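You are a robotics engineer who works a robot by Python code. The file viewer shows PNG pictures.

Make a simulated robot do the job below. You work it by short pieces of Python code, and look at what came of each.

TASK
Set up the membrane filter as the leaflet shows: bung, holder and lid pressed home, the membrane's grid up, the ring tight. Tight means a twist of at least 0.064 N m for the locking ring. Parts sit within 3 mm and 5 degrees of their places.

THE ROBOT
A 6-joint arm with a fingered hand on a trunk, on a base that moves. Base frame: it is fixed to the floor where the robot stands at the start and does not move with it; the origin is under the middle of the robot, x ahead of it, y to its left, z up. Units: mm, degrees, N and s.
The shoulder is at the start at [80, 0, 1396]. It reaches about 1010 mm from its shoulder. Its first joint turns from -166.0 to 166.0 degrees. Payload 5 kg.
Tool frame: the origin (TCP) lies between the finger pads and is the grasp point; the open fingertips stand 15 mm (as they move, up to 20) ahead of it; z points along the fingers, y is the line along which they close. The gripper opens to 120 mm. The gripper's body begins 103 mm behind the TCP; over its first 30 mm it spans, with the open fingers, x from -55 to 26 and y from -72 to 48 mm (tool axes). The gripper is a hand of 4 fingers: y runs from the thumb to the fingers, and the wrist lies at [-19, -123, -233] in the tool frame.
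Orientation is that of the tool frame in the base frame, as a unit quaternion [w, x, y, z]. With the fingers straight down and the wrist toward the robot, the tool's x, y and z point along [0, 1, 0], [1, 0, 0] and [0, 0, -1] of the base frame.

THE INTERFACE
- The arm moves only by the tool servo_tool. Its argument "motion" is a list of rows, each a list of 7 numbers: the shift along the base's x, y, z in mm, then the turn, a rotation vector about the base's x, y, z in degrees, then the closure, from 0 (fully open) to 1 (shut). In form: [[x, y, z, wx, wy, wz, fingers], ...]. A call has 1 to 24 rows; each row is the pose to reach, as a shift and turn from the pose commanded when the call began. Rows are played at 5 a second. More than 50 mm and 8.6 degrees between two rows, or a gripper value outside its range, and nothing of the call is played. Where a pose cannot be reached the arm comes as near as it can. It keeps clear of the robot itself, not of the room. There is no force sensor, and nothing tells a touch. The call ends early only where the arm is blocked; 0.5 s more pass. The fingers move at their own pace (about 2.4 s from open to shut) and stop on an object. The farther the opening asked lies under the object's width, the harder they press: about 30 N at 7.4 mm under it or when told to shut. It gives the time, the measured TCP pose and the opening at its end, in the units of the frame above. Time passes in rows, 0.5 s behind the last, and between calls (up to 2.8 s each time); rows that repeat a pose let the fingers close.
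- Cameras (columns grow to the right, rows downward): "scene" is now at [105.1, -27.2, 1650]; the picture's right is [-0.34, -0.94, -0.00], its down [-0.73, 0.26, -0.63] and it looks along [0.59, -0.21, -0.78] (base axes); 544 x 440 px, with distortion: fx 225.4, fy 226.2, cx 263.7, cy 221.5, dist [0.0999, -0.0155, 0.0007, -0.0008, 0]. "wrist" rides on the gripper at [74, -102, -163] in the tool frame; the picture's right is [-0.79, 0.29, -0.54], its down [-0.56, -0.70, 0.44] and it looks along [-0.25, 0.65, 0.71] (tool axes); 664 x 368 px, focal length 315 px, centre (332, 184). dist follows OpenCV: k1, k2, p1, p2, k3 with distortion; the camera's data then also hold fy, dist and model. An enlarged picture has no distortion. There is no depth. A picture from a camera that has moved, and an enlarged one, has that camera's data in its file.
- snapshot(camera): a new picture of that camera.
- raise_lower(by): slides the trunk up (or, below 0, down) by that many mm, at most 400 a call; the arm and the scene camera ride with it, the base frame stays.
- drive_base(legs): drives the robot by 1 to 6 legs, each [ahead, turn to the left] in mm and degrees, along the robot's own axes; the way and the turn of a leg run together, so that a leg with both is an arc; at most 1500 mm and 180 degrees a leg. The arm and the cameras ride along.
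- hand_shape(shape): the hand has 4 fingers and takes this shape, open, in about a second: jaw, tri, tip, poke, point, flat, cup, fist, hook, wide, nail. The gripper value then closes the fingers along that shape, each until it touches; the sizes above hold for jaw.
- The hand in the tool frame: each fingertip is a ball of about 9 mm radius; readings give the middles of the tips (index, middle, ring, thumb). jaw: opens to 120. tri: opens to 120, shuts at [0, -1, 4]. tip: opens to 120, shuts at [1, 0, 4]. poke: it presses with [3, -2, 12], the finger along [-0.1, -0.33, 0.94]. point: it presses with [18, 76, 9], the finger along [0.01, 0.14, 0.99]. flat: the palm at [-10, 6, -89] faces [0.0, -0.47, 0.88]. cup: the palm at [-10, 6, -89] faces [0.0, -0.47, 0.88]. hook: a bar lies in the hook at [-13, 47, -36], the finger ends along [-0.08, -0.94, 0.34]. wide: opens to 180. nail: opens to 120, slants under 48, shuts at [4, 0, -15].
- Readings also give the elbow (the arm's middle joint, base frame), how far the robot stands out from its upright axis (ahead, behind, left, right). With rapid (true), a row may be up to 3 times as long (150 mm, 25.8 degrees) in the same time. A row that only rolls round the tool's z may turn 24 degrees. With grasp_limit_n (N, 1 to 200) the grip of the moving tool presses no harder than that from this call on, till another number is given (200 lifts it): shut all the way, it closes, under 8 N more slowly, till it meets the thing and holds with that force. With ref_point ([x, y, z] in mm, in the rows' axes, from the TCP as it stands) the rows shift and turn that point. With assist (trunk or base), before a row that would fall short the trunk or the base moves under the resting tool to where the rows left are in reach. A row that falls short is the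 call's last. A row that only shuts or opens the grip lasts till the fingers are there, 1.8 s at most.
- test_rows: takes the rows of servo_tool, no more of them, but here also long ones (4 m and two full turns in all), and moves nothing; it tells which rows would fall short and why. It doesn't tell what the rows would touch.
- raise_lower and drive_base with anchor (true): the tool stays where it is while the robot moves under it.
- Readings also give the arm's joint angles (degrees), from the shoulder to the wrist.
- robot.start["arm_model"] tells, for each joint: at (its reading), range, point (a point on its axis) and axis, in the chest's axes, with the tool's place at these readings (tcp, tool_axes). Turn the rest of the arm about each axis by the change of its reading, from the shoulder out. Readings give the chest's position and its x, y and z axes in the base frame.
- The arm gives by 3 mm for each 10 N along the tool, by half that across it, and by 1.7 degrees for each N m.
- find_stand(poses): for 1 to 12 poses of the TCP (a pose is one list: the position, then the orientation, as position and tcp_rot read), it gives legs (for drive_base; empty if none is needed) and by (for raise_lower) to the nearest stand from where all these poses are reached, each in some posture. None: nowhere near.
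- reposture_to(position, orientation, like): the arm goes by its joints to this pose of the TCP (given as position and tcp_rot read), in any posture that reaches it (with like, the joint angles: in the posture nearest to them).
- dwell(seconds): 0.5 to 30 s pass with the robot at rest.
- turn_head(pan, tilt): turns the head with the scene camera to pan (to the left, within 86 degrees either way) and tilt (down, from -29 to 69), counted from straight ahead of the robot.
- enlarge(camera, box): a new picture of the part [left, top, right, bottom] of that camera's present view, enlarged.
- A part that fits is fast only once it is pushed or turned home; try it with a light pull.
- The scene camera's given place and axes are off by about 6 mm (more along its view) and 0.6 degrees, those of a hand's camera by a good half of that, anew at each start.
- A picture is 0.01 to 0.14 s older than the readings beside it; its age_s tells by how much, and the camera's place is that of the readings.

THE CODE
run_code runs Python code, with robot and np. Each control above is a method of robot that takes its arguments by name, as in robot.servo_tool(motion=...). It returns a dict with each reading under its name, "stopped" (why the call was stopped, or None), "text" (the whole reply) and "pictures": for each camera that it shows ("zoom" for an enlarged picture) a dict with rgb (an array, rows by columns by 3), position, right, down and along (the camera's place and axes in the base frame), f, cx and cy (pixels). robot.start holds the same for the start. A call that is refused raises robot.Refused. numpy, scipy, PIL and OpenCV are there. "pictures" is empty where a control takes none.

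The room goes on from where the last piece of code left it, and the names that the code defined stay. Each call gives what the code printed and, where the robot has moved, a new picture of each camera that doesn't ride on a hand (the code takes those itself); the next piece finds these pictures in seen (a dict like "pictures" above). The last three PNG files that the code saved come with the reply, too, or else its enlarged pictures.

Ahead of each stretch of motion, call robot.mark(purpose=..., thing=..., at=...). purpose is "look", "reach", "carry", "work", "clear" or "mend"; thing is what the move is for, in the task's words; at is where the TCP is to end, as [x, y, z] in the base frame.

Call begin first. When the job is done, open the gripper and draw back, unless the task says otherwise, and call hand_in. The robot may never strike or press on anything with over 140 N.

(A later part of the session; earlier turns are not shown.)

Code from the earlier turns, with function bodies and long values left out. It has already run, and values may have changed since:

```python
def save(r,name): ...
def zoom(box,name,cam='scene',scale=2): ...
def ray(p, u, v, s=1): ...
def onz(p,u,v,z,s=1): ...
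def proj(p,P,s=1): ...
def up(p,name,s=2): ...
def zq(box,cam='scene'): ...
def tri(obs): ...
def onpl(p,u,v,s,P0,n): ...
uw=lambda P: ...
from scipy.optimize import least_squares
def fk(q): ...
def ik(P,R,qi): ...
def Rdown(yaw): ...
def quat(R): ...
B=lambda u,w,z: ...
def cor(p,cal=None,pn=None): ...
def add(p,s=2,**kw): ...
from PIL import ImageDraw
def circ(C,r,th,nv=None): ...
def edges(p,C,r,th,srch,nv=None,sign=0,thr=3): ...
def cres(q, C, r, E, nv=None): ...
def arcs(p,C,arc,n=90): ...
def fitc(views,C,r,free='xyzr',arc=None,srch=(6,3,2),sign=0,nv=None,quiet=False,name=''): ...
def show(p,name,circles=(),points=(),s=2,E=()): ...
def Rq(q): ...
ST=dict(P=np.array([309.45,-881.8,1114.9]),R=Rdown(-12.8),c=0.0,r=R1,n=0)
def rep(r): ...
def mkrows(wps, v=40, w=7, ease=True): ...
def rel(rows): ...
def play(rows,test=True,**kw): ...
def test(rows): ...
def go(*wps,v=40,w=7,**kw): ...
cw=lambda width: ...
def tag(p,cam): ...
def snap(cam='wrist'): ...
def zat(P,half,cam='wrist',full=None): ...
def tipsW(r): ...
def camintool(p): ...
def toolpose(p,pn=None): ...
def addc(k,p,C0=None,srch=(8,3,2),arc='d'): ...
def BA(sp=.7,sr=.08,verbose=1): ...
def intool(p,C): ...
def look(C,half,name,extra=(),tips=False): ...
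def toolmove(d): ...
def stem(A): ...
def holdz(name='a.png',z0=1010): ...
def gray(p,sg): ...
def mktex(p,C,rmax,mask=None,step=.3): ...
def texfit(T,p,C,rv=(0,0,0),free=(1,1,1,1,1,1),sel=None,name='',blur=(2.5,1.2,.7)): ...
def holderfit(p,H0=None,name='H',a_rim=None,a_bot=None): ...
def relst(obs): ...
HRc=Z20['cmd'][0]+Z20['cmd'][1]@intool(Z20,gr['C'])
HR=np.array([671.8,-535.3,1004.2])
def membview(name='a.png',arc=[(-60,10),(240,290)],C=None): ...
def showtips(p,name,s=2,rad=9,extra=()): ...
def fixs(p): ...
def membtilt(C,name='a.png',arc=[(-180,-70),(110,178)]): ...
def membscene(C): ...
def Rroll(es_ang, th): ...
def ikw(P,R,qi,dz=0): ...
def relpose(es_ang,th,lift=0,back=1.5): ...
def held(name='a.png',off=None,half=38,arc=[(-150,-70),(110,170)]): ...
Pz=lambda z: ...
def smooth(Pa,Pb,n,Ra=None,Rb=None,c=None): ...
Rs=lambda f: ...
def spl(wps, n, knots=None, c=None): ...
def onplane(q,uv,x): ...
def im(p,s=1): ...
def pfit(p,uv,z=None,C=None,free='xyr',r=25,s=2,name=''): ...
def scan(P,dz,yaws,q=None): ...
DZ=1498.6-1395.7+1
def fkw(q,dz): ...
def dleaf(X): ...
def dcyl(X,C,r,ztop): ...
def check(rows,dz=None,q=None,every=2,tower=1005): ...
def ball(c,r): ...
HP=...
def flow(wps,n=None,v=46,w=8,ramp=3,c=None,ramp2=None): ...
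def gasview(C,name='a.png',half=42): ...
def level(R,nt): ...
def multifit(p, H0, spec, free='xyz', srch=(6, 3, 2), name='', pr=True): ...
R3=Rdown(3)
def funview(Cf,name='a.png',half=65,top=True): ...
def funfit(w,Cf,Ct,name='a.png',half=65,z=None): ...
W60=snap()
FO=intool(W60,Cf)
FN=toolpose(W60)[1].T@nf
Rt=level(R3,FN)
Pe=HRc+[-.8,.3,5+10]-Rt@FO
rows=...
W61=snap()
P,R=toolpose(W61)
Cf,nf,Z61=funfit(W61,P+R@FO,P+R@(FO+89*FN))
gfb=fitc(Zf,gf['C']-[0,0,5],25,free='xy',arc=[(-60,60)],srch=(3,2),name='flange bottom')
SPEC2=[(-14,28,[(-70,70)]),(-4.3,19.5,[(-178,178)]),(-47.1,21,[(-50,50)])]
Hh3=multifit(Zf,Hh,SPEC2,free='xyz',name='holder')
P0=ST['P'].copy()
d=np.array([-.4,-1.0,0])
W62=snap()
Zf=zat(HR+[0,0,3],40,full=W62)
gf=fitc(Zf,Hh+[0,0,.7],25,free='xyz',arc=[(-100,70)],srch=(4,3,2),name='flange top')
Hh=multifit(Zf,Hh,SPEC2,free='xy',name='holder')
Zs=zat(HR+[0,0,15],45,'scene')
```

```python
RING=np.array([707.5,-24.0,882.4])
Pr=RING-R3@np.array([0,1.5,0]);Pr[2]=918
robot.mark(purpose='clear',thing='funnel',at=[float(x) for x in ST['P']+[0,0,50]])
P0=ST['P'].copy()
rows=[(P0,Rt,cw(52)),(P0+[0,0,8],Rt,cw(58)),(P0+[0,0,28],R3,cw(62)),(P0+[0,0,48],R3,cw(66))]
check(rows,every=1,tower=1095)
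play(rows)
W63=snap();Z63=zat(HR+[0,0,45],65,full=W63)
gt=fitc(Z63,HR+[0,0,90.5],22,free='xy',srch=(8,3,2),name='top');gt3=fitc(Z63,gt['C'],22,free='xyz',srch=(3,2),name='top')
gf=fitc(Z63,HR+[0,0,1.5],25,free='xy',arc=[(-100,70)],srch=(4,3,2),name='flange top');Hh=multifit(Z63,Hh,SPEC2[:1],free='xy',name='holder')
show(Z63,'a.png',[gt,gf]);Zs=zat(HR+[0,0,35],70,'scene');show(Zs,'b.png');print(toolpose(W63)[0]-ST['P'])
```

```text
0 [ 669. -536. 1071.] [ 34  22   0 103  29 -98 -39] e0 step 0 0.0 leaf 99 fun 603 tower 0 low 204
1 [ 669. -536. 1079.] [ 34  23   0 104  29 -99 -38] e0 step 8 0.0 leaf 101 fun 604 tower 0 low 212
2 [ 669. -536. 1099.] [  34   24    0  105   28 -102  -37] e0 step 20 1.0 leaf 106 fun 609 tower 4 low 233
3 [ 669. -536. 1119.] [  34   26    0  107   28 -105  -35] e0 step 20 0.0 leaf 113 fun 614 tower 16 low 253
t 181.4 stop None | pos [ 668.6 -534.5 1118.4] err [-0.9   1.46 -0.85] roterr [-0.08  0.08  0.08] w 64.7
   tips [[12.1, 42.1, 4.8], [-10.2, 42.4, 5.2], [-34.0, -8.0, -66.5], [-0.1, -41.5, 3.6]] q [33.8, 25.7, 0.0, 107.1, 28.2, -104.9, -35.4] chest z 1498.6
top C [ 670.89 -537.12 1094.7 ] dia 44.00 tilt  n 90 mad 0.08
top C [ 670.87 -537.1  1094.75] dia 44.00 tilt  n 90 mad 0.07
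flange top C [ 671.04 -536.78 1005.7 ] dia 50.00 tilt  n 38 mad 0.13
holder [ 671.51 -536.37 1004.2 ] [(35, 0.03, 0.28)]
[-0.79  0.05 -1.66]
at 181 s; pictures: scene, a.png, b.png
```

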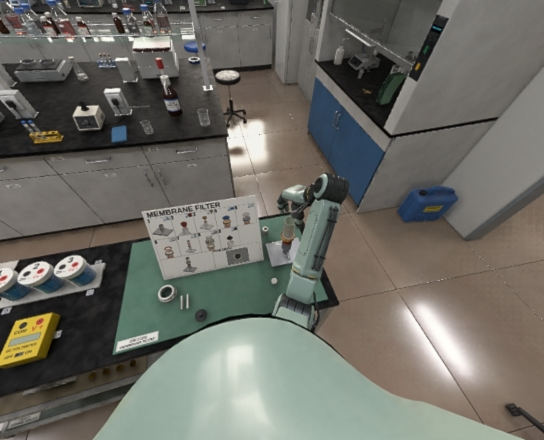

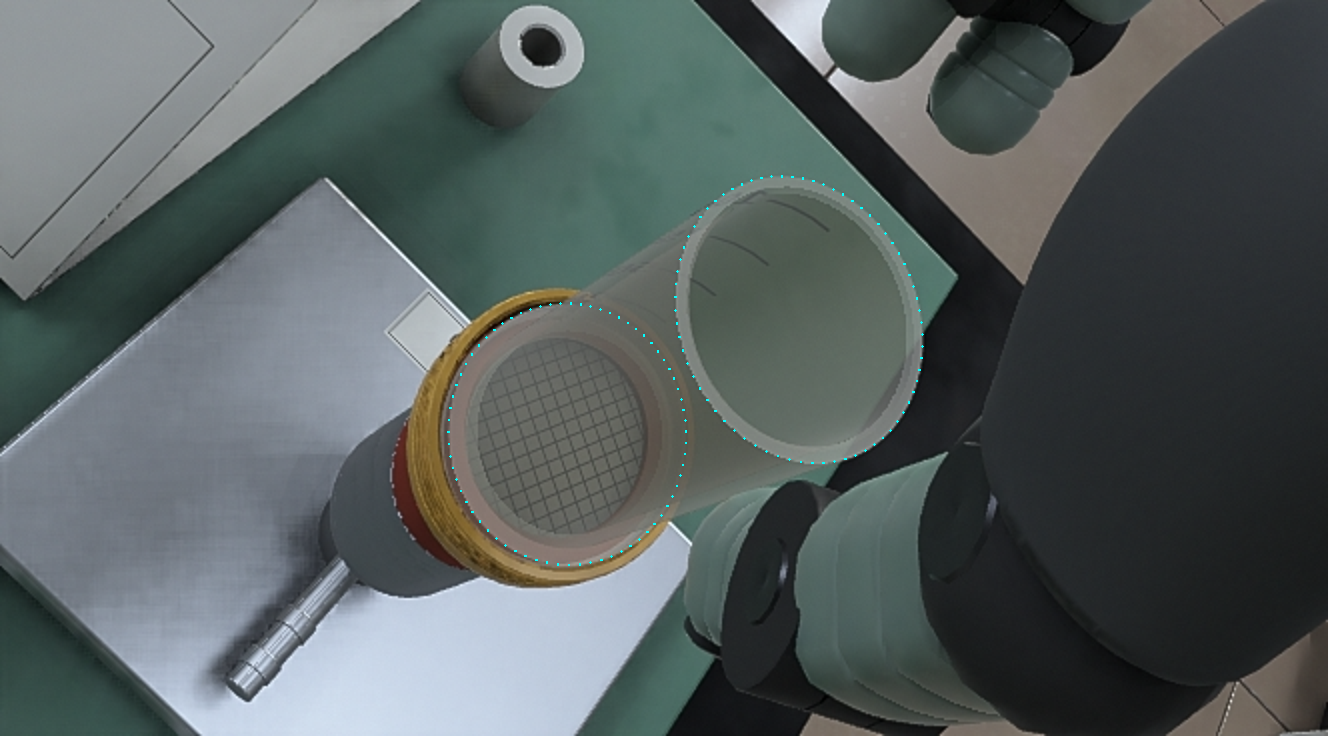

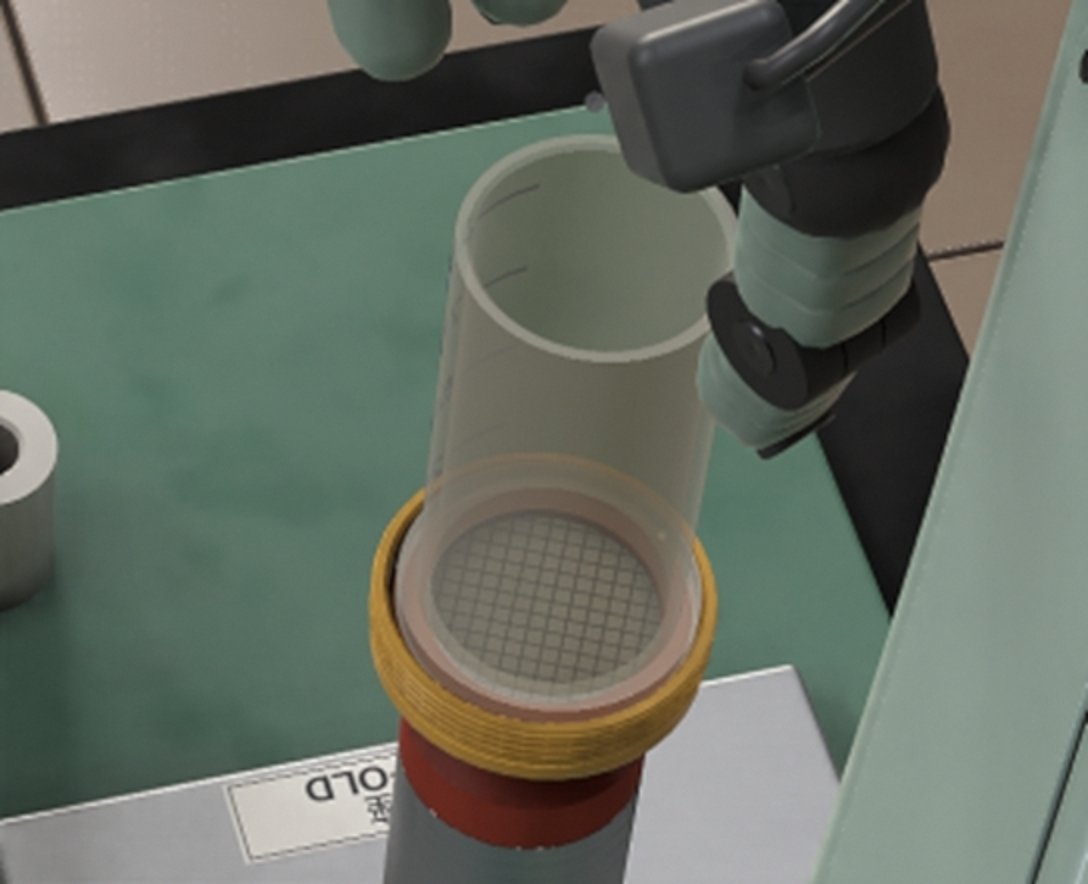

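```python
FTc=gt3['C']-(toolpose(W63)[0]-ST['P']);print('funnel top cmd',FTc)
qn=np.array(ST['r']['joint angles'])
for zt in (1023,1128):
  for ys in (range(0,121,15),range(0,-166,-15)):
    q=qn.copy()
    for y in ys:
        P_=np.array([671.5,-536.5,zt]);q,e,pts=ikw(P_,Rdown(y),q,DZ);X=P_+HP@Rdown(y).T
        print(zt,y,np.round(q).astype(int),'e%.0f leaf %.0f'%(e,dleaf(X).min()),'elbow',np.round(uw(pts[3])),'wrist',np.round(uw(pts[5])))
        if e>3: break
YR=25;RR=Rdown(YR);Pr=RING-RR@np.array([0,1.5,0]);Pr[2]=915
rows=flow([(B(745,-320,1122),R3),(B(690,-100,1050),Rdown(14)),(B(684,85,960),Rdown(23)),(Pr,RR)],v=48,ramp=2.5,ramp2=4,c=cw(66));print(len(rows));check(rows,every=2,tower=1095)
```

```text
funnel top cmd [ 671.66 -537.16 1096.41]
1023 0 [ 33  19   0 100  26 -91 -39] e0 leaf 88 elbow [ 390. -252. 1127.] wrist [ 652. -430. 1256.]
1023 15 [ 35  23   0  94  33 -96 -53] e0 leaf 76 elbow [ 407. -270. 1139.] wrist [ 668. -458. 1256.]
1023 30 [  36   27    0   87   37 -102  -67] e0 leaf 71 elbow [ 427. -288. 1155.] wrist [ 690. -482. 1256.]
1023 45 [  35   32    0   79   39 -108  -80] e0 leaf 69 elbow [ 450. -303. 1174.] wrist [ 718. -499. 1256.]
1023 60 [  34   36    0   70   39 -114  -93] e0 leaf 72 elbow [ 474. -314. 1195.] wrist [ 749. -508. 1256.]
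1023 75 [  33   43    0   57   36 -115 -109] e17 leaf 78 elbow [ 505. -325. 1227.] wrist [ 791. -513. 1245.]
1023 0 [ 33  19   0 100  26 -91 -39] e0 leaf 88 elbow [ 390. -252. 1127.] wrist [ 652. -430. 1256.]
1023 -15 [ 31  16   0 104  17 -87 -24] e0 leaf 102 elbow [ 377. -235. 1119.] wrist [ 645. -398. 1256.]
1023 -30 [ 27  14   0 107   6 -84  -8] e0 leaf 112 elbow [ 370. -220. 1114.] wrist [ 646. -365. 1256.]
1023 -45 [ 23  13   0 108  -6 -85   8] e0 leaf 119 elbow [ 370. -210. 1112.] wrist [ 655. -334. 1256.]
1023 -60 [ 19  14   0 107 -17 -88  24] e0 leaf 110 elbow [ 378. -203. 1114.] wrist [ 672. -307. 1256.]
1023 -75 [ 15  16   0 104 -26 -93  39] e0 leaf 100 elbow [ 394. -198. 1119.] wrist [ 695. -284. 1256.]
1023 -90 [ 12  19   0 100 -33 -99  54] e0 leaf 83 elbow [ 415. -196. 1127.] wrist [ 724. -269. 1256.]
1023 -105 [  11   23    0   94  -38 -106   67] e0 leaf 63 elbow [ 440. -196. 1140.] wrist [ 756. -261. 1256.]
1023 -120 [  10   27    0   86  -40 -113   80] e0 leaf 57 elbow [ 467. -199. 1155.] wrist [ 788. -262. 1256.]
1023 -135 [  11   31    0   77  -40 -115   95] e21 leaf 68 elbow [ 490. -206. 1172.] wrist [ 818. -274. 1242.]
1128 0 [  33   26    0  108   27 -105  -32] e0 leaf 117 elbow [ 428. -278. 1152.] wrist [ 652. -430. 1361.]
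1128 15 [  35   30    0  102   34 -109  -45] e0 leaf 111 elbow [ 441. -294. 1165.] wrist [ 668. -458. 1361.]
1128 30 [  36   33    0   95   40 -114  -57] e0 leaf 109 elbow [ 456. -309. 1181.] wrist [ 690. -482. 1361.]
1128 45 [  35   36    0   87   43 -115  -70] e21 leaf 110 elbow [ 471. -318. 1195.] wrist [ 718. -499. 1347.]
1128 0 [  33   26    0  108   27 -105  -32] e0 leaf 117 elbow [ 428. -278. 1152.] wrist [ 652. -430. 1361.]
1128 -15 [  31   24    0  113   17 -102  -20] e0 leaf 125 elbow [ 420. -261. 1142.] wrist [ 645. -398. 1361.]
1128 -30 [  27   22    0  116    6 -101   -7] e0 leaf 134 elbow [ 417. -245. 1137.] wrist [ 646. -365. 1361.]
1128 -45 [  23   21    0  116   -6 -101    6] e0 leaf 144 elbow [ 420. -231. 1135.] wrist [ 655. -334. 1361.]
1128 -60 [  19   22    0  115  -17 -103   19] e0 leaf 151 elbow [ 428. -220. 1137.] wrist [ 672. -307. 1361.]
1128 -75 [  15   24    0  112  -27 -107   32] e0 leaf 142 elbow [ 442. -212. 1143.] wrist [ 695. -284. 1361.]
1128 -90 [  12   26    0  108  -36 -112   44] e0 leaf 133 elbow [ 460. -207. 1152.] wrist [ 724. -269. 1361.]
1128 -105 [  11   29    0  102  -42 -115   57] e12 leaf 124 elbow [ 475. -204. 1161.] wrist [ 753. -261. 1352.]
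16
0 [ 668. -527. 1120.] [  33   25    0  108   28 -105  -35] e0 step 9 0.0 leaf 109 fun 606 tower 17 low 254
2 [ 661. -456. 1122.] [  27   19    0  119   26 -107  -29] e0 step 45 0.1 leaf 96 fun 545 tower 46 low 255
4 [ 657. -368. 1102.] [  18   12    0  126   22 -106  -25] e0 step 45 2.1 leaf 103 fun 463 tower 106 low 236
6 [ 654. -285. 1068.] [   8    5    0  128   19 -100  -23] e0 step 45 2.7 leaf 104 fun 381 tower 179 low 202
8 [ 656. -202. 1035.] [ -5   0   0 127  14 -93 -19] e0 step 45 2.0 leaf 102 fun 303 tower 249 low 168
10 [ 670. -120.  999.] [-17   0   0 121   9 -85 -13] e0 step 45 2.0 leaf 89 fun 225 tower 312 low 133
12 [689. -53. 954.] [-26   2   0 110   6 -76 -10] e0 step 39 1.6 leaf 63 fun 155 tower 362 low 87
14 [704. -27. 919.] [-29   4   0 102   6 -69  -9] e0 step 17 0.5 leaf 39 fun 123 tower 380 low 53
15 [706. -25. 915.] [-29   4   0 101   6 -69  -9] e0 step 6 0.2 leaf 35 fun 119 tower 382 low 49
at 181 s; pictures: none, as the robot has not moved
```

```python
robot.mark(purpose='reach',thing='locking ring',at=[float(Pr[0]),float(Pr[1]),883.])
play(rows)
def ringfit(w,Ct,name='a.png',half=48,arcO=None,arcI=None,free='xyz'):
    z=zat(Ct-[0,0,8],half,full=w)
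    gi=fitc(z,Ct,22.85,free='xy',arc=arcI,srch=(10,4),quiet=True)
    gi=fitc(z,gi['C'],22.85,free=free,arc=arcI,srch=(3,2),name='ring inner');go_=fitc(z,gi['C'],28.15,free=free,arc=arcO,srch=(3,2),name='ring outer')
    print('   tool',intool(w,gi['C']),intool(w,go_['C']),'lag',toolpose(w)[0]-ST['P']);show(z,name,[gi,go_]);return z,gi,go_
W64=snap();Z64,gi,gO=ringfit(W64,RING);im(W64,2).save('b.png')
```

```text
t 185.1 stop None | pos [708.2 -23.6 914.2] err [ 2.06  1.03 -0.8 ] roterr [-0.1   0.06 -0.09] w 64.5
   tips [[11.1, 42.9, 4.3], [-10.2, 42.4, 5.2], [-34.0, -8.0, -66.5], [-0.6, -42.4, 4.5]] q [-29.0, 4.3, 0.0, 100.9, 5.6, -68.7, -9.0] chest z 1498.7
ring inner C [706.61 -23.92 885.39] dia 45.70 tilt  n 86 mad 0.07
ring outer C [706.56 -23.9  885.44] dia 56.30 tilt  n 76 mad 0.09
   tool [-0.24  0.08 29.5 ] [-0.21  0.05 29.44] lag [ 0.34  0.88 -0.11]
at 185 s; pictures: scene, a.png, b.png
```

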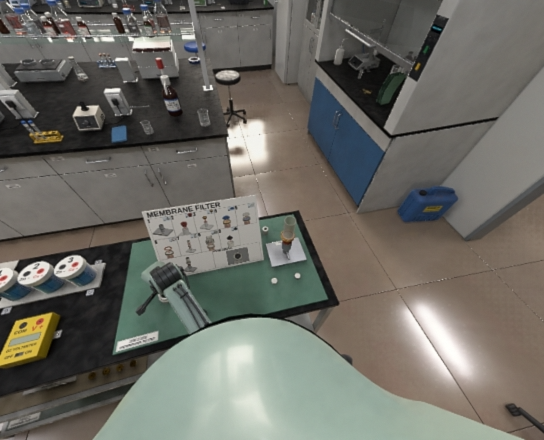

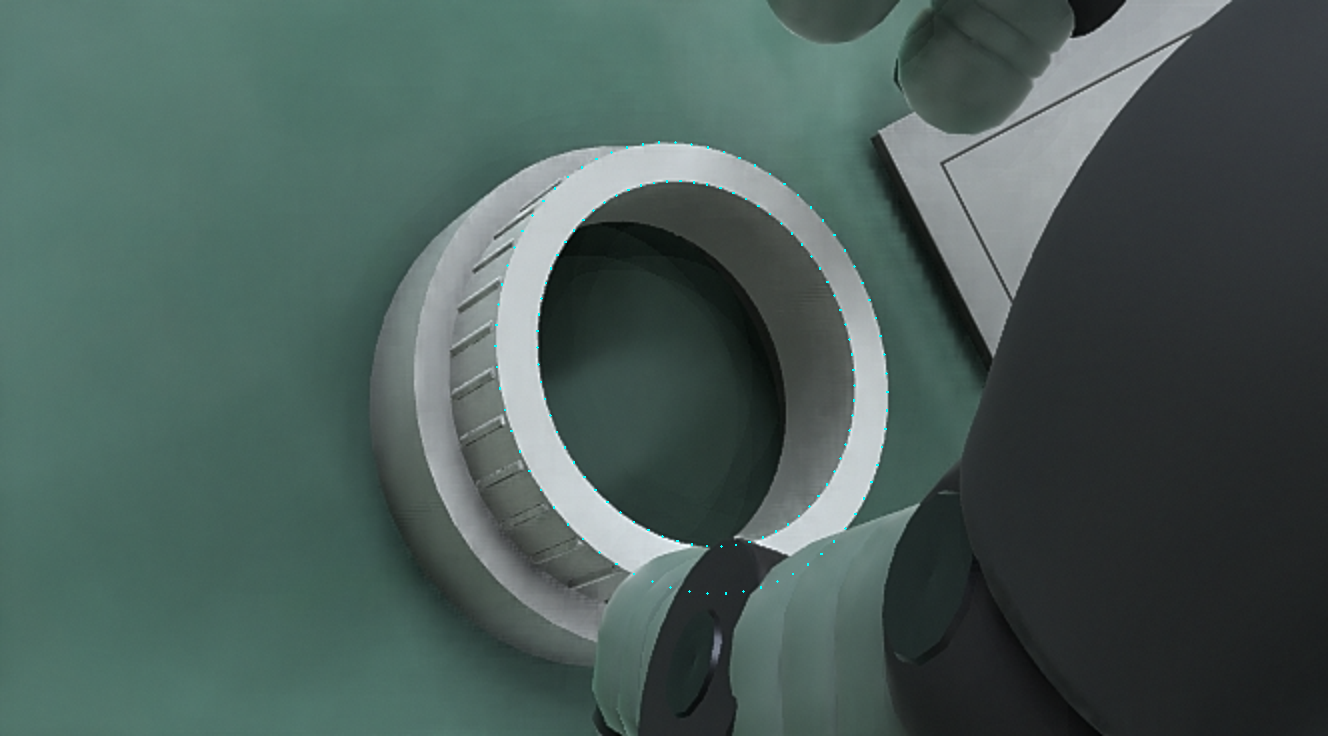

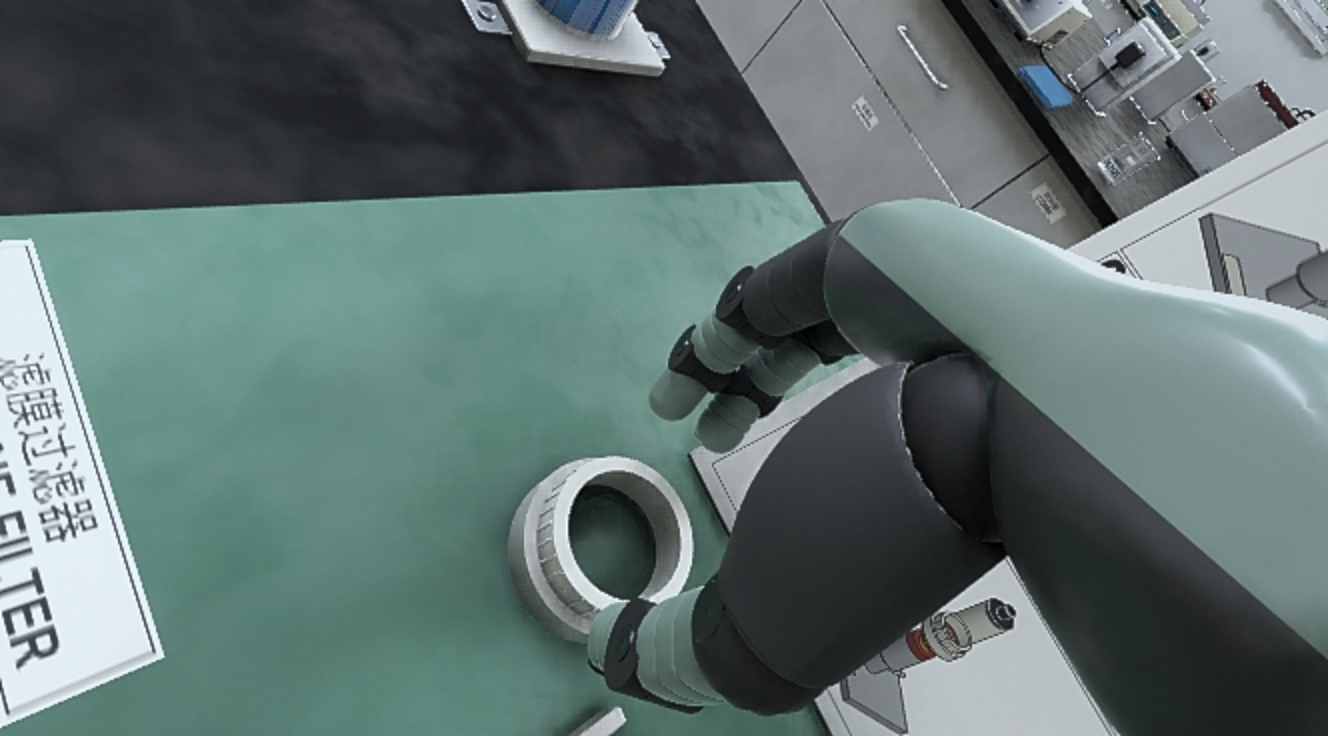

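```python
Ct=gi['C']
a1=fitc(Z64,Ct-[0,0,13],32.65,free='zr',arc=[(-100,50)],srch=(6,3,2),name='skirt top')
a2=fitc(Z64,Ct-[0,0,26],a1['r'],free='z',arc=[(-60,50)],srch=(8,3,2),name='skirt bottom')
a3=fitc(Z64,Ct-[0,0,17],22.85,free='z',arc=[(-178,-130),(130,178)],srch=(6,3,2),name='bore low')
a4=fitc(Z64,Ct-[0,0,13],28.15,free='z',arc=[(-50,50)],srch=(5,3,2),name='knurl low')
show(Z64,'a.png',[a1,a2,a3,a4])
```

```text
skirt top C [706.61 -23.92 871.34] dia 65.44 tilt  n 36 mad 0.09
skirt bottom C [706.61 -23.92 856.22] dia 65.44 tilt  n 25 mad 0.20
bore low C [706.61 -23.92 868.2 ] dia 45.70 tilt  n 26 mad 0.04
knurl low C [706.61 -23.92 871.27] dia 56.30 tilt  n 20 mad 0.12
at 185 s; pictures: a.png
```

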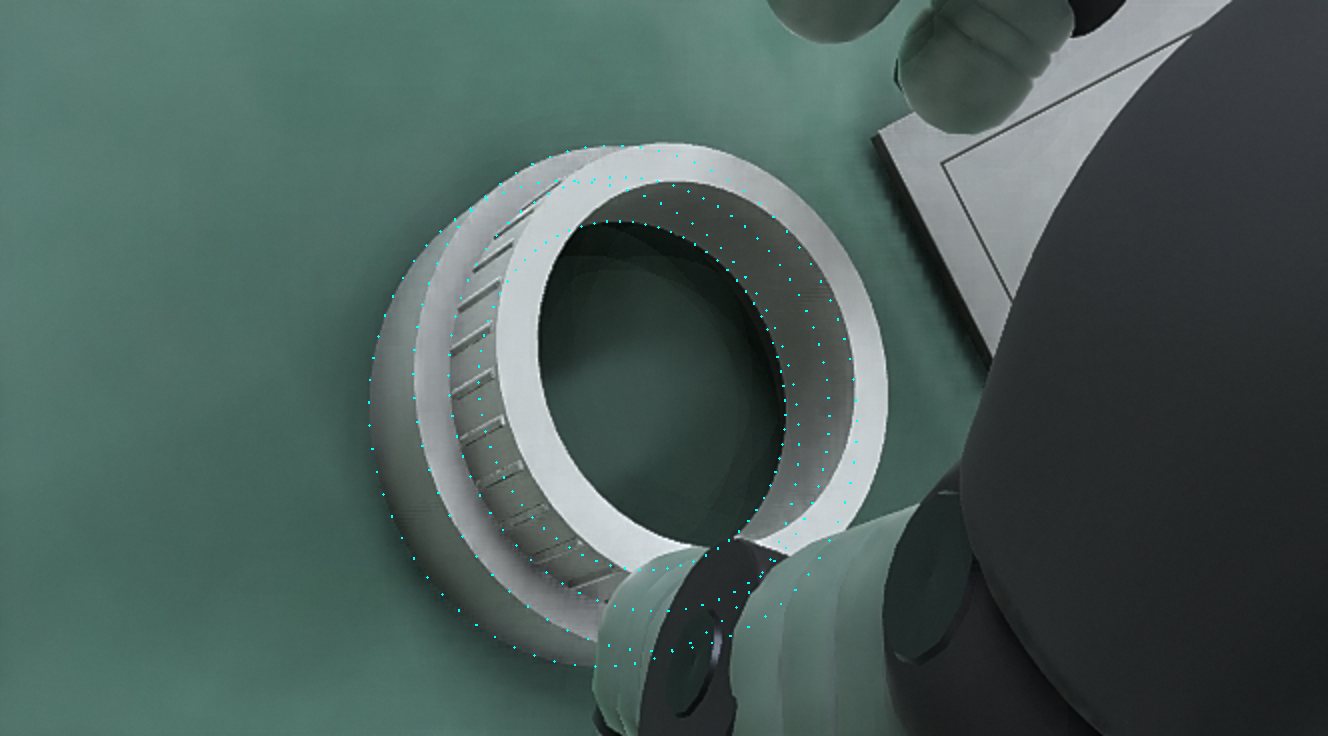

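```python
Pe=toolmove([0,-1.6,29.8])
rows=smooth(ST['P'],Pe,4);rows=[(p_,R_,cw(x)) for (p_,R_,_),x in zip(rows,(66,66,62,60))]
play(rows+[(Pe,RR,cw(55)),(Pe,RR,cw(49)),(Pe,RR,cw(49))],grasp_limit_n=9)
W65=snap();Z65,gi,gO=ringfit(W65,Ct,arcI=[(-178,20)],arcO=[(-110,10)],free='xyzt')
```

```text
t 187.7 stop None | pos [704.9 -23.9 883.8] err [ 0.21  1.41 -1.4 ] roterr [ 0.1  -0.06 -0.25] w 51.2
   tips [[10.9, 34.0, 5.4], [-10.8, 34.6, 3.6], [-33.4, -5.9, -72.8], [0.2, -35.3, 2.9]] q [-29.0, 3.5, 0.0, 96.8, 5.9, -63.5, -9.5] chest z 1498.7
ring inner C [706.48 -22.89 886.06] dia 45.70 tilt [ 0.11 -0.07] n 50 mad 0.06
ring outer C [709.08 -22.78 881.71] dia 56.30 tilt [ 0.23 -2.27] n 29 mad 0.11
   tool [-0.42  2.59 -0.54] [-1.41  4.98  3.83] lag [-0.74  1.72  0.32]
at 188 s; pictures: scene, a.png
```

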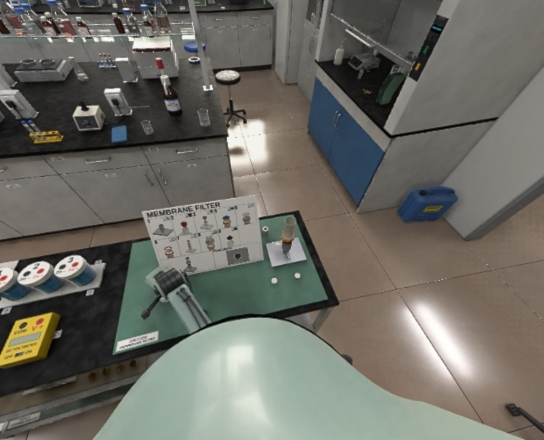

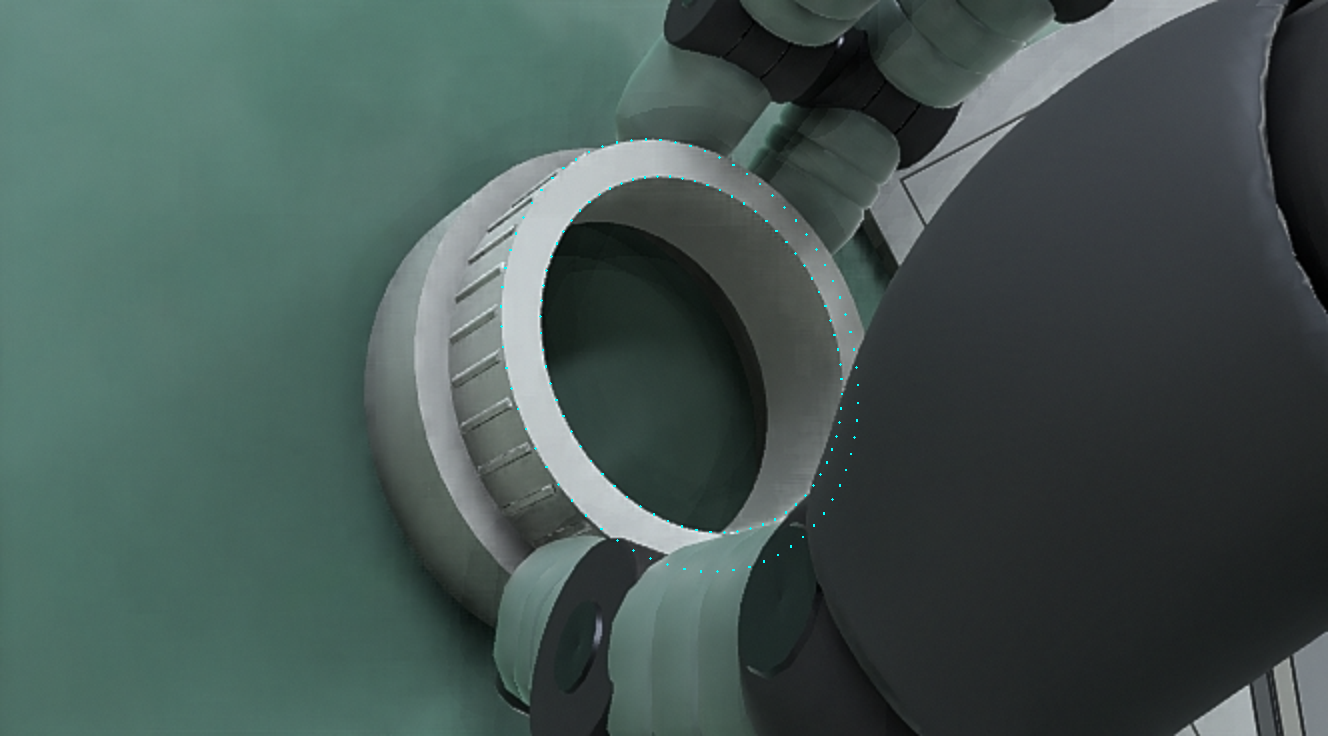

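```python
RO=intool(W65,gi['C']);Pe=FTc+[0,0,8+29.2]-RR@RO;print(Pe)
robot.mark(purpose='carry',thing='locking ring',at=[float(Pe[0]),float(Pe[1]),1027.])
rows=flow([(ST['P']+[-3,-1,28],RR),(B(685,60,985),RR),(B(700,-140,1085),RR),(B(735,-305,1135),RR),(Pe,RR)],n=23,ramp=4,ramp2=6);check(rows,every=3,tower=1095)
print(min(dcyl(np.array([p_+R_@np.array([0,2,29])]),HR,55,1095)[0] for p_,R_,_ in rows))
play(rows)
W66=snap();P,R=toolpose(W66)
Z66=zat(P+R@RO-[0,0,30],60,full=W66)
gi=fitc(Z66,P+R@RO,22.85,free='xy',arc=[(-178,20)],srch=(8,4),quiet=True);gi=fitc(Z66,gi['C'],22.85,free='xyzt',arc=[(-178,20)],srch=(3,2),name='ring inner')
print(intool(W66,gi['C']),P-ST['P']);show(Z66,'a.png',[gi,(FTc+P-ST['P'],22)])
show(zat(FTc,70,'scene'),'b.png')
```

```text
[ 669.13 -537.87 1133.08]
0 [704. -25. 889.] [-29   3   0  98   6 -64 -10] e0 step 4 0.0 leaf 24 fun 121 tower 381 low 23
3 [694. -43. 948.] [-27   3   0 108   7 -75 -11] e0 step 30 0.0 leaf 58 fun 145 tower 367 low 82
6 [ 675. -121. 1011.] [-15   2   0 121  13 -88 -19] e0 step 34 0.0 leaf 91 fun 226 tower 308 low 145
9 [ 660. -211. 1057.] [ -1   4   0 126  22 -99 -28] e0 step 34 0.0 leaf 109 fun 313 tower 239 low 191
12 [ 655. -307. 1094.] [  14   11    0  125   30 -109  -35] e0 step 34 0.0 leaf 114 fun 402 tower 164 low 228
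15 [ 655. -403. 1129.] [  25   20    0  118   36 -115  -40] e0 step 34 0.0 leaf 113 fun 493 tower 93 low 262
16 [ 655. -437. 1134.] [  29   23    0  115   38 -115  -43] e2 step 34 0.0 leaf 109 fun 524 tower 70 low 268
17 [ 656. -468. 1135.] [  31   26    0  110   39 -115  -46] e1 step 31 0.0 leaf 107 fun 551 tower 52 low 269
18 [ 660. -493. 1135.] [  33   28    0  106   39 -115  -48] e0 step 26 0.0 leaf 108 fun 571 tower 38 low 268
21 [ 669. -535. 1133.] [  36   32    0   98   39 -113  -52] e0 step 9 0.0 leaf 114 fun 605 tower 29 low 267
22 [ 669. -538. 1133.] [  36   32    0   98   39 -113  -53] e0 step 3 0.0 leaf 114 fun 607 tower 29 low 267
9.076490731990361
t 192.8 stop None | pos [ 668.2 -538.1 1132.8] err [-0.93 -0.23 -0.28] roterr [ 0.06  0.1  -0.25] w 49.2
   tips [[10.9, 34.0, 5.4], [-11.6, 33.7, 5.0], [-33.2, -5.6, -74.5], [-0.1, -35.3, 4.7]] q [35.9, 32.1, 0.0, 98.2, 38.8, -112.8, -52.4] chest z 1498.7
ring inner C [ 671.23 -537.05 1130.1 ] dia 45.70 tilt [ 1.41 -1.38] n 50 mad 0.04
[-0.78  2.64  0.28] [-0.63  0.42 -2.69]
at 193 s; pictures: scene, a.png, b.png
```

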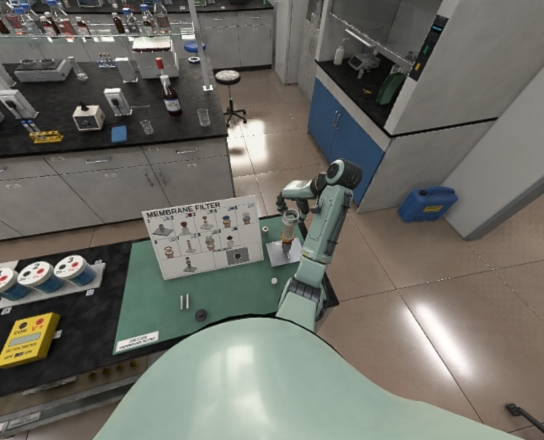

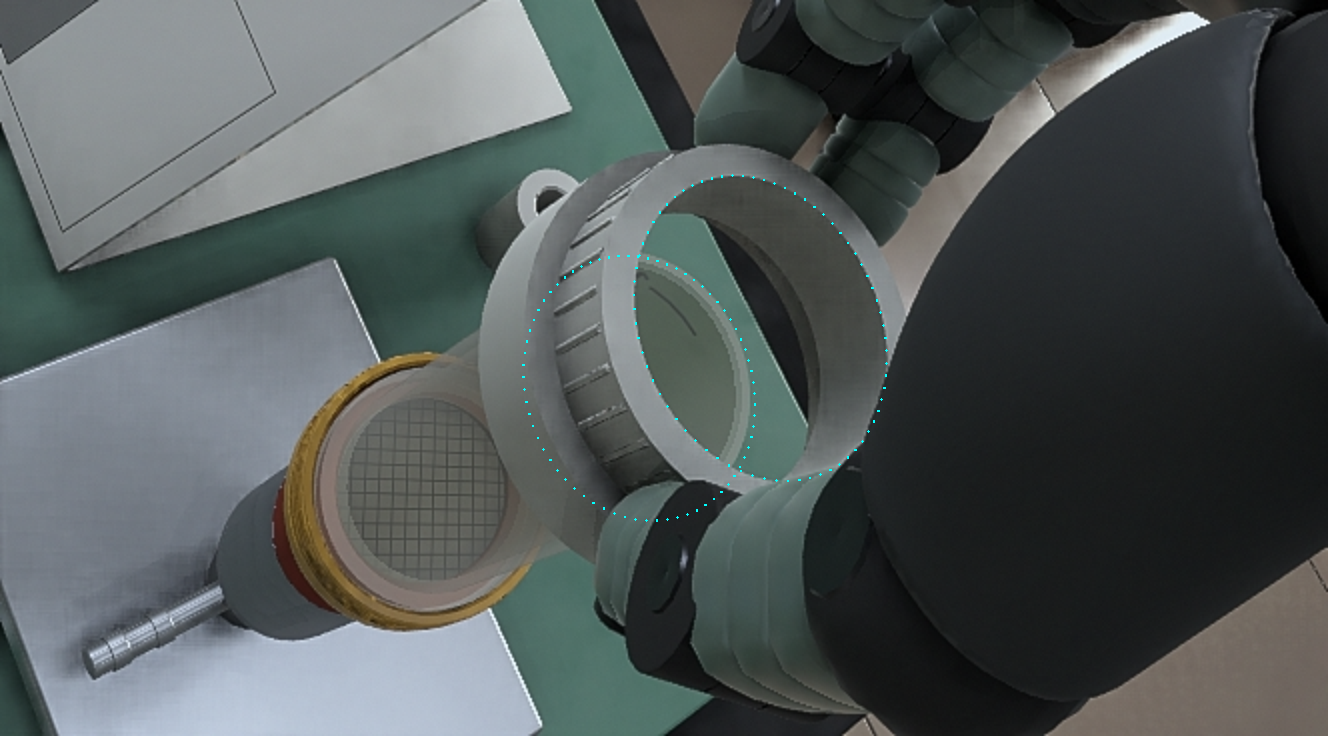

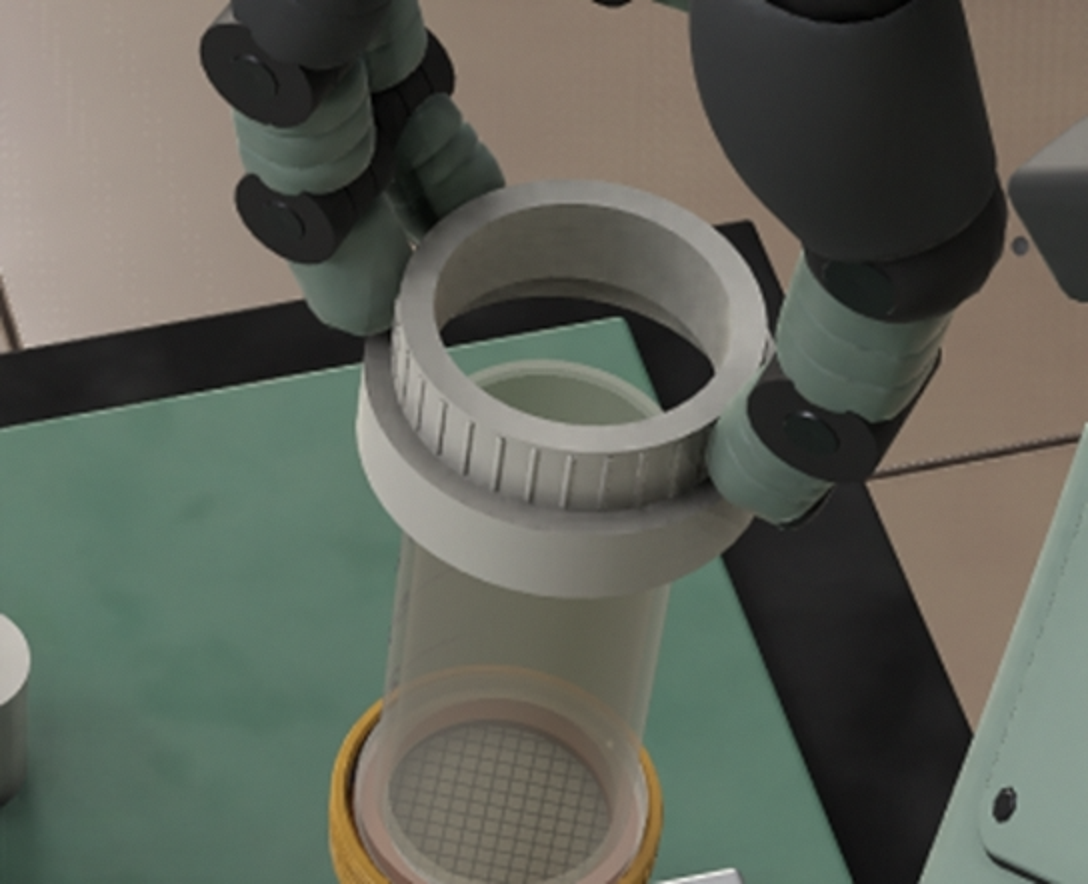

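```python
def nrm(t): t=np.clip(t,-.5,.5);return np.r_[t,np.sqrt(1-t@t)]
def joint(views,objs,srch=(8,4,2.5,2),draw=None,prior=1.5):
    # objs: dict name -> (C0,tilt0,freeTilt,[specs per view]); spec=(dz,r,arcs). Views after the first get their own shift.
    names=list(objs);x=np.concatenate([np.r_[objs[k][0],objs[k][1]] for k in names]+[np.zeros(3*(len(views)-1))]).astype(float);x0=x.copy();qs=[cor(v) for v in views];no=5*len(names)
    def circs(x):
        out=[]
        for iv in range(len(views)):
            sh=np.zeros(3) if iv==0 else x[no+3*iv-3:no+3*iv]
            for i,k in enumerate(names):
                n=nrm(np.radians(x[5*i+3:5*i+5]))
                for dz,r,a in objs[k][3][iv]: out.append((iv,k,x[5*i:5*i+3]+sh+dz*n,r,a,n))
        return out
    for sr in srch:
        Es=[edges(views[iv],C,r,arcs(views[iv],C,a),sr,n) for iv,k,C,r,a,n in circs(x)]
        def res(x): return [cres(qs[iv],C,r,E,n) if len(E) else np.zeros(0) for (iv,k,C,r,a,n),E in zip(circs(x),Es)]
        def f(x): return np.concatenate(res(x)+[(x[5*i+3:5*i+5]-x0[5*i+3:5*i+5])*(0.01 if objs[k][2] else 30) for i,k in enumerate(names)]+[x[no:]/prior*.3])
        x=least_squares(f,x,loss='cauchy',f_scale=.4).x
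    out={k:(x[5*i:5*i+3].copy(),nrm(np.radians(x[5*i+3:5*i+5]))) for i,k in enumerate(names)}
    for i,k in enumerate(names): print(k,x[5*i:5*i+3],'tilt',x[5*i+3:5*i+5])
    print('  shift',x[no:],[(c[0],c[1][0],len(a),round(float(np.median(abs(a))),2)) for c,a in zip(circs(x),res(x)) if len(a)])
    if draw:
        for iv,nm in enumerate(draw):
            p=views[iv];I=im(p,2);d=ImageDraw.Draw(I)
            for c in circs(x):
                if c[0]==iv:
                    for u,v in proj(qs[iv],circ(c[2],c[3],arcs(p,c[2],c[4]),c[5]),2): d.ellipse([u-1,v-1,u+1,v+1],fill=(255,0,255))
            I.save(nm)
    return out
Zs66=zat(FTc+[0,0,10],52,'scene')
gs=fitc(Zs66,gi['C'],22.85,free='xy',srch=(14,5,2),name='scene ring')
# start the scene view from its own fit of the ring
def shifted(p,d): p=dict(p);p['position']=np.array(p['position'])+d;p.pop('pid',None);return p
Zs66b=shifted(Zs66,gi['C']-gs['C'])
RW=[(0,22.85,[(-178,20),(160,178)]),(-17.2,22.85,[(-178,-135),(140,178)]),(-14.1,32.7,[(-95,25)]),(-29.2,32.7,[(-60,25)]),(0,28.15,[(-125,25)])]
RS=[(0,22.85,[(-178,178)]),(0,28.15,[(-178,40),(100,178)]),(-17.2,22.85,[(-178,-135),(135,178)]),(-14.1,32.7,[(-80,30)]),(-29.2,32.7,[(-70,45)])]
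o=joint([Z66,Zs66b],dict(ring=(gi['C'],(1.4,-1.4),True,[RW,RS]),fun=(FTc+P-ST['P'],(0,0),False,[[(0,22,[(-178,-125),(125,178)])],[(0,22,[(-178,-140),(135,178)])]])),draw=['a.png','b.png'])
print('bore low - funnel top',o['ring'][0]-17.2*o['ring'][1]-o['fun'][0])
```

```text
scene ring C [ 670.16 -538.98 1130.1 ] dia 45.70 tilt  n 55 mad 0.28
ring [ 671.29 -537.06 1130.05] tilt [ 1.34 -1.32]
fun [ 672.13 -535.6  1092.01] tilt [ 0. -0.]
  shift [ 1.94 -1.53 -2.14] [(0, 'r', 55, 0.06), (0, 'r', 21, 0.04), (0, 'r', 23, 0.17), (0, 'r', 20, 0.13), (0, 'r', 33, 0.14), (0, 'f', 28, 0.05), (1, 'r', 88, 0.14), (1, 'r', 68, 0.19), (1, 'r', 22, 0.23), (1, 'r', 23, 0.26), (1, 'r', 28, 0.1), (1, 'f', 21, 0.13)]
bore low - funnel top [-1.24 -1.06 20.85]
at 193 s; pictures: a.png, b.png
```

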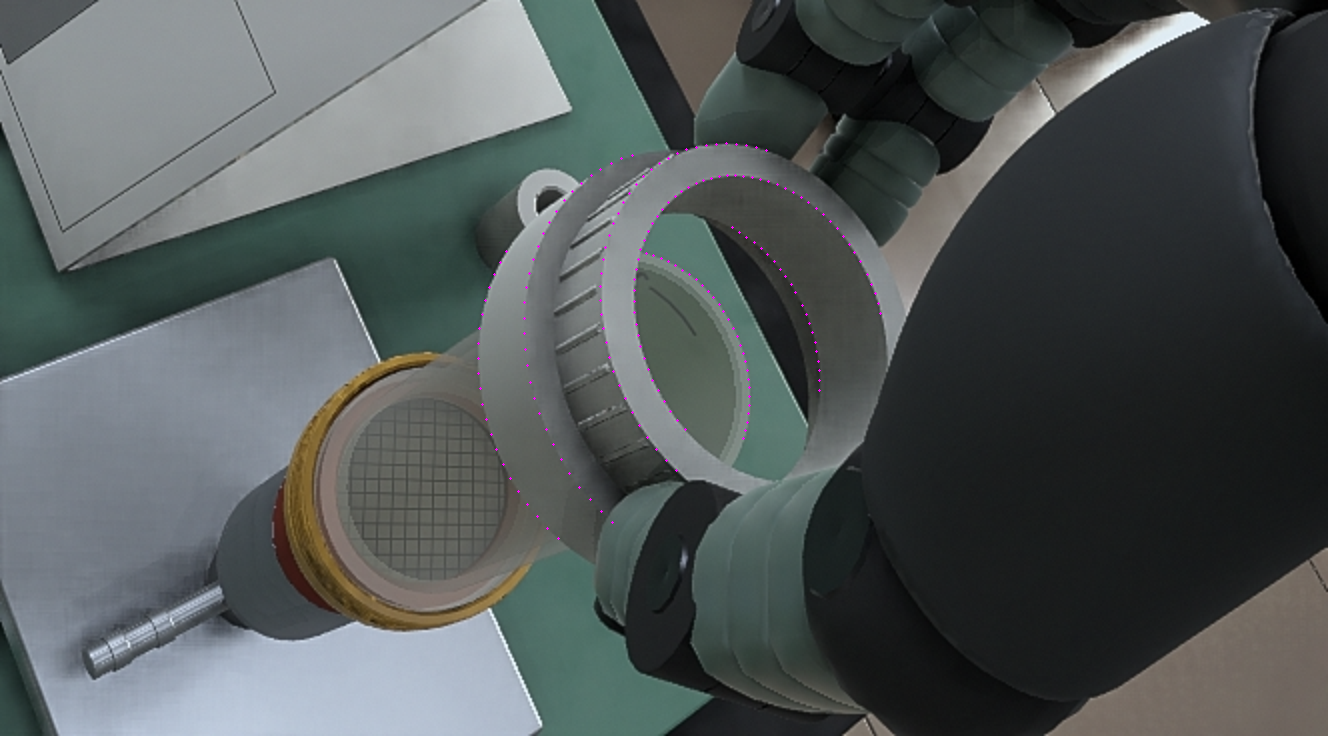

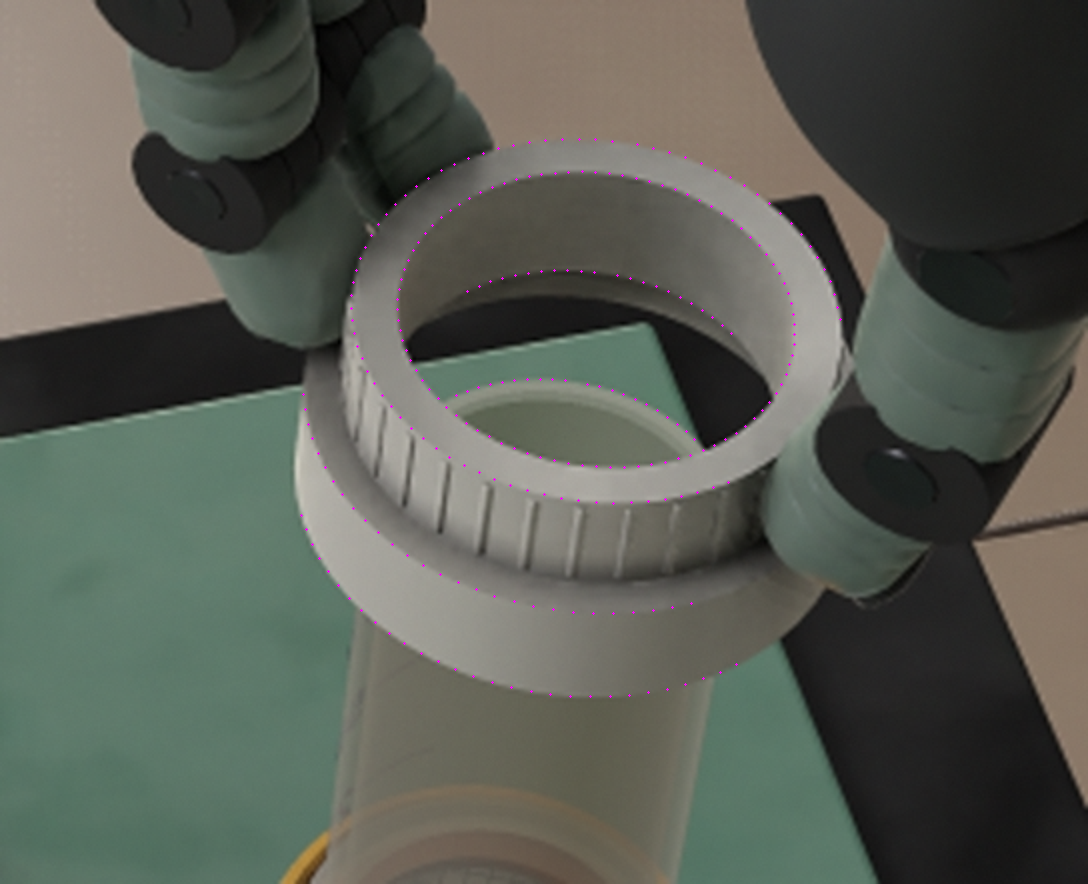

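```python
P0=ST['P'].copy();d=np.array([1.15,1.15,0])
play([(P0+d*f+[0,0,-h],RR,ST['c']) for f,h in[(.7,4),(1,11),(1,16),(1,17.5)]])
def ringview(Cr,Cf,specF,tilt=(1,-1),half=52,RW_=RW,RS_=RS):
    w=snap();P,R=toolpose(w);z=zat(Cr-[0,0,15],half,full=w);zs=zat(Cr-[0,0,15],half,'scene')
    g_=fitc(z,P+R@RO,22.85,free='xy',arc=[(-178,20)],srch=(8,4,2),quiet=True)
    gs=fitc(zs,g_['C'],22.85,free='xy',srch=(14,5,2),quiet=True);zs=shifted(zs,g_['C']-gs['C'])
    o=joint([z,zs],dict(ring=(g_['C'],tilt,True,[RW_,RS_]),fun=(Cf+P-ST['P'],(0,0),False,specF)),draw=['a.png','b.png'],srch=(4,2.5,2))
    print('lag',P-ST['P'],'ring in tool',intool(w,o['ring'][0]));return o,w,z,zs
RO=intool(W66,o['ring'][0]);FTc2=o['fun'][0]-(toolpose(W66)[0]-P0);print(FTc2)
RW2=[s_ for s_ in RW];RS2=[s_ for s_ in RS]
o,W67,Z67,Zs67=ringview(ST['P'],FTc2,[[(0,22,[(-178,-125),(125,178)])],[(0,22,[(-178,-130),(130,178)])]])
print('bore low - funnel top',o['ring'][0]-17.2*o['ring'][1]-o['fun'][0])
```

```text
t 194.1 stop None | pos [ 670.1 -537.6 1114.1] err [-0.18 -0.88 -1.48] roterr [ 0.    0.   -0.25] w 48.9
   tips [[10.9, 34.0, 5.4], [-12.3, 33.0, 5.3], [-33.4, -7.8, -69.7], [1.1, -36.3, 5.1]] q [35.8, 30.9, 0.0, 97.0, 38.1, -110.8, -53.9] chest z 1498.7
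[ 672.75 -536.02 1094.71]
ring [ 672.03 -535.94 1113.55] tilt [ 1.28 -1.45]
fun [ 671.61 -534.38 1093.66] tilt [ 0. -0.]
  shift [ 2.26 -1.47 -3.5 ] [(0, 'r', 55, 0.1), (0, 'r', 21, 0.09), (0, 'r', 24, 0.23), (0, 'r', 20, 0.08), (0, 'r', 30, 0.07), (0, 'f', 24, 0.09), (1, 'r', 83, 0.11), (1, 'r', 71, 0.13), (1, 'r', 22, 0.14), (1, 'r', 24, 0.23), (1, 'r', 28, 0.12), (1, 'f', 24, 0.24)]
lag [-0.55  0.47 -1.38] ring in tool [-0.68  2.22  0.65]
bore low - funnel top [ 0.04 -1.12  2.7 ]
at 194 s; pictures: scene, a.png, b.png
```

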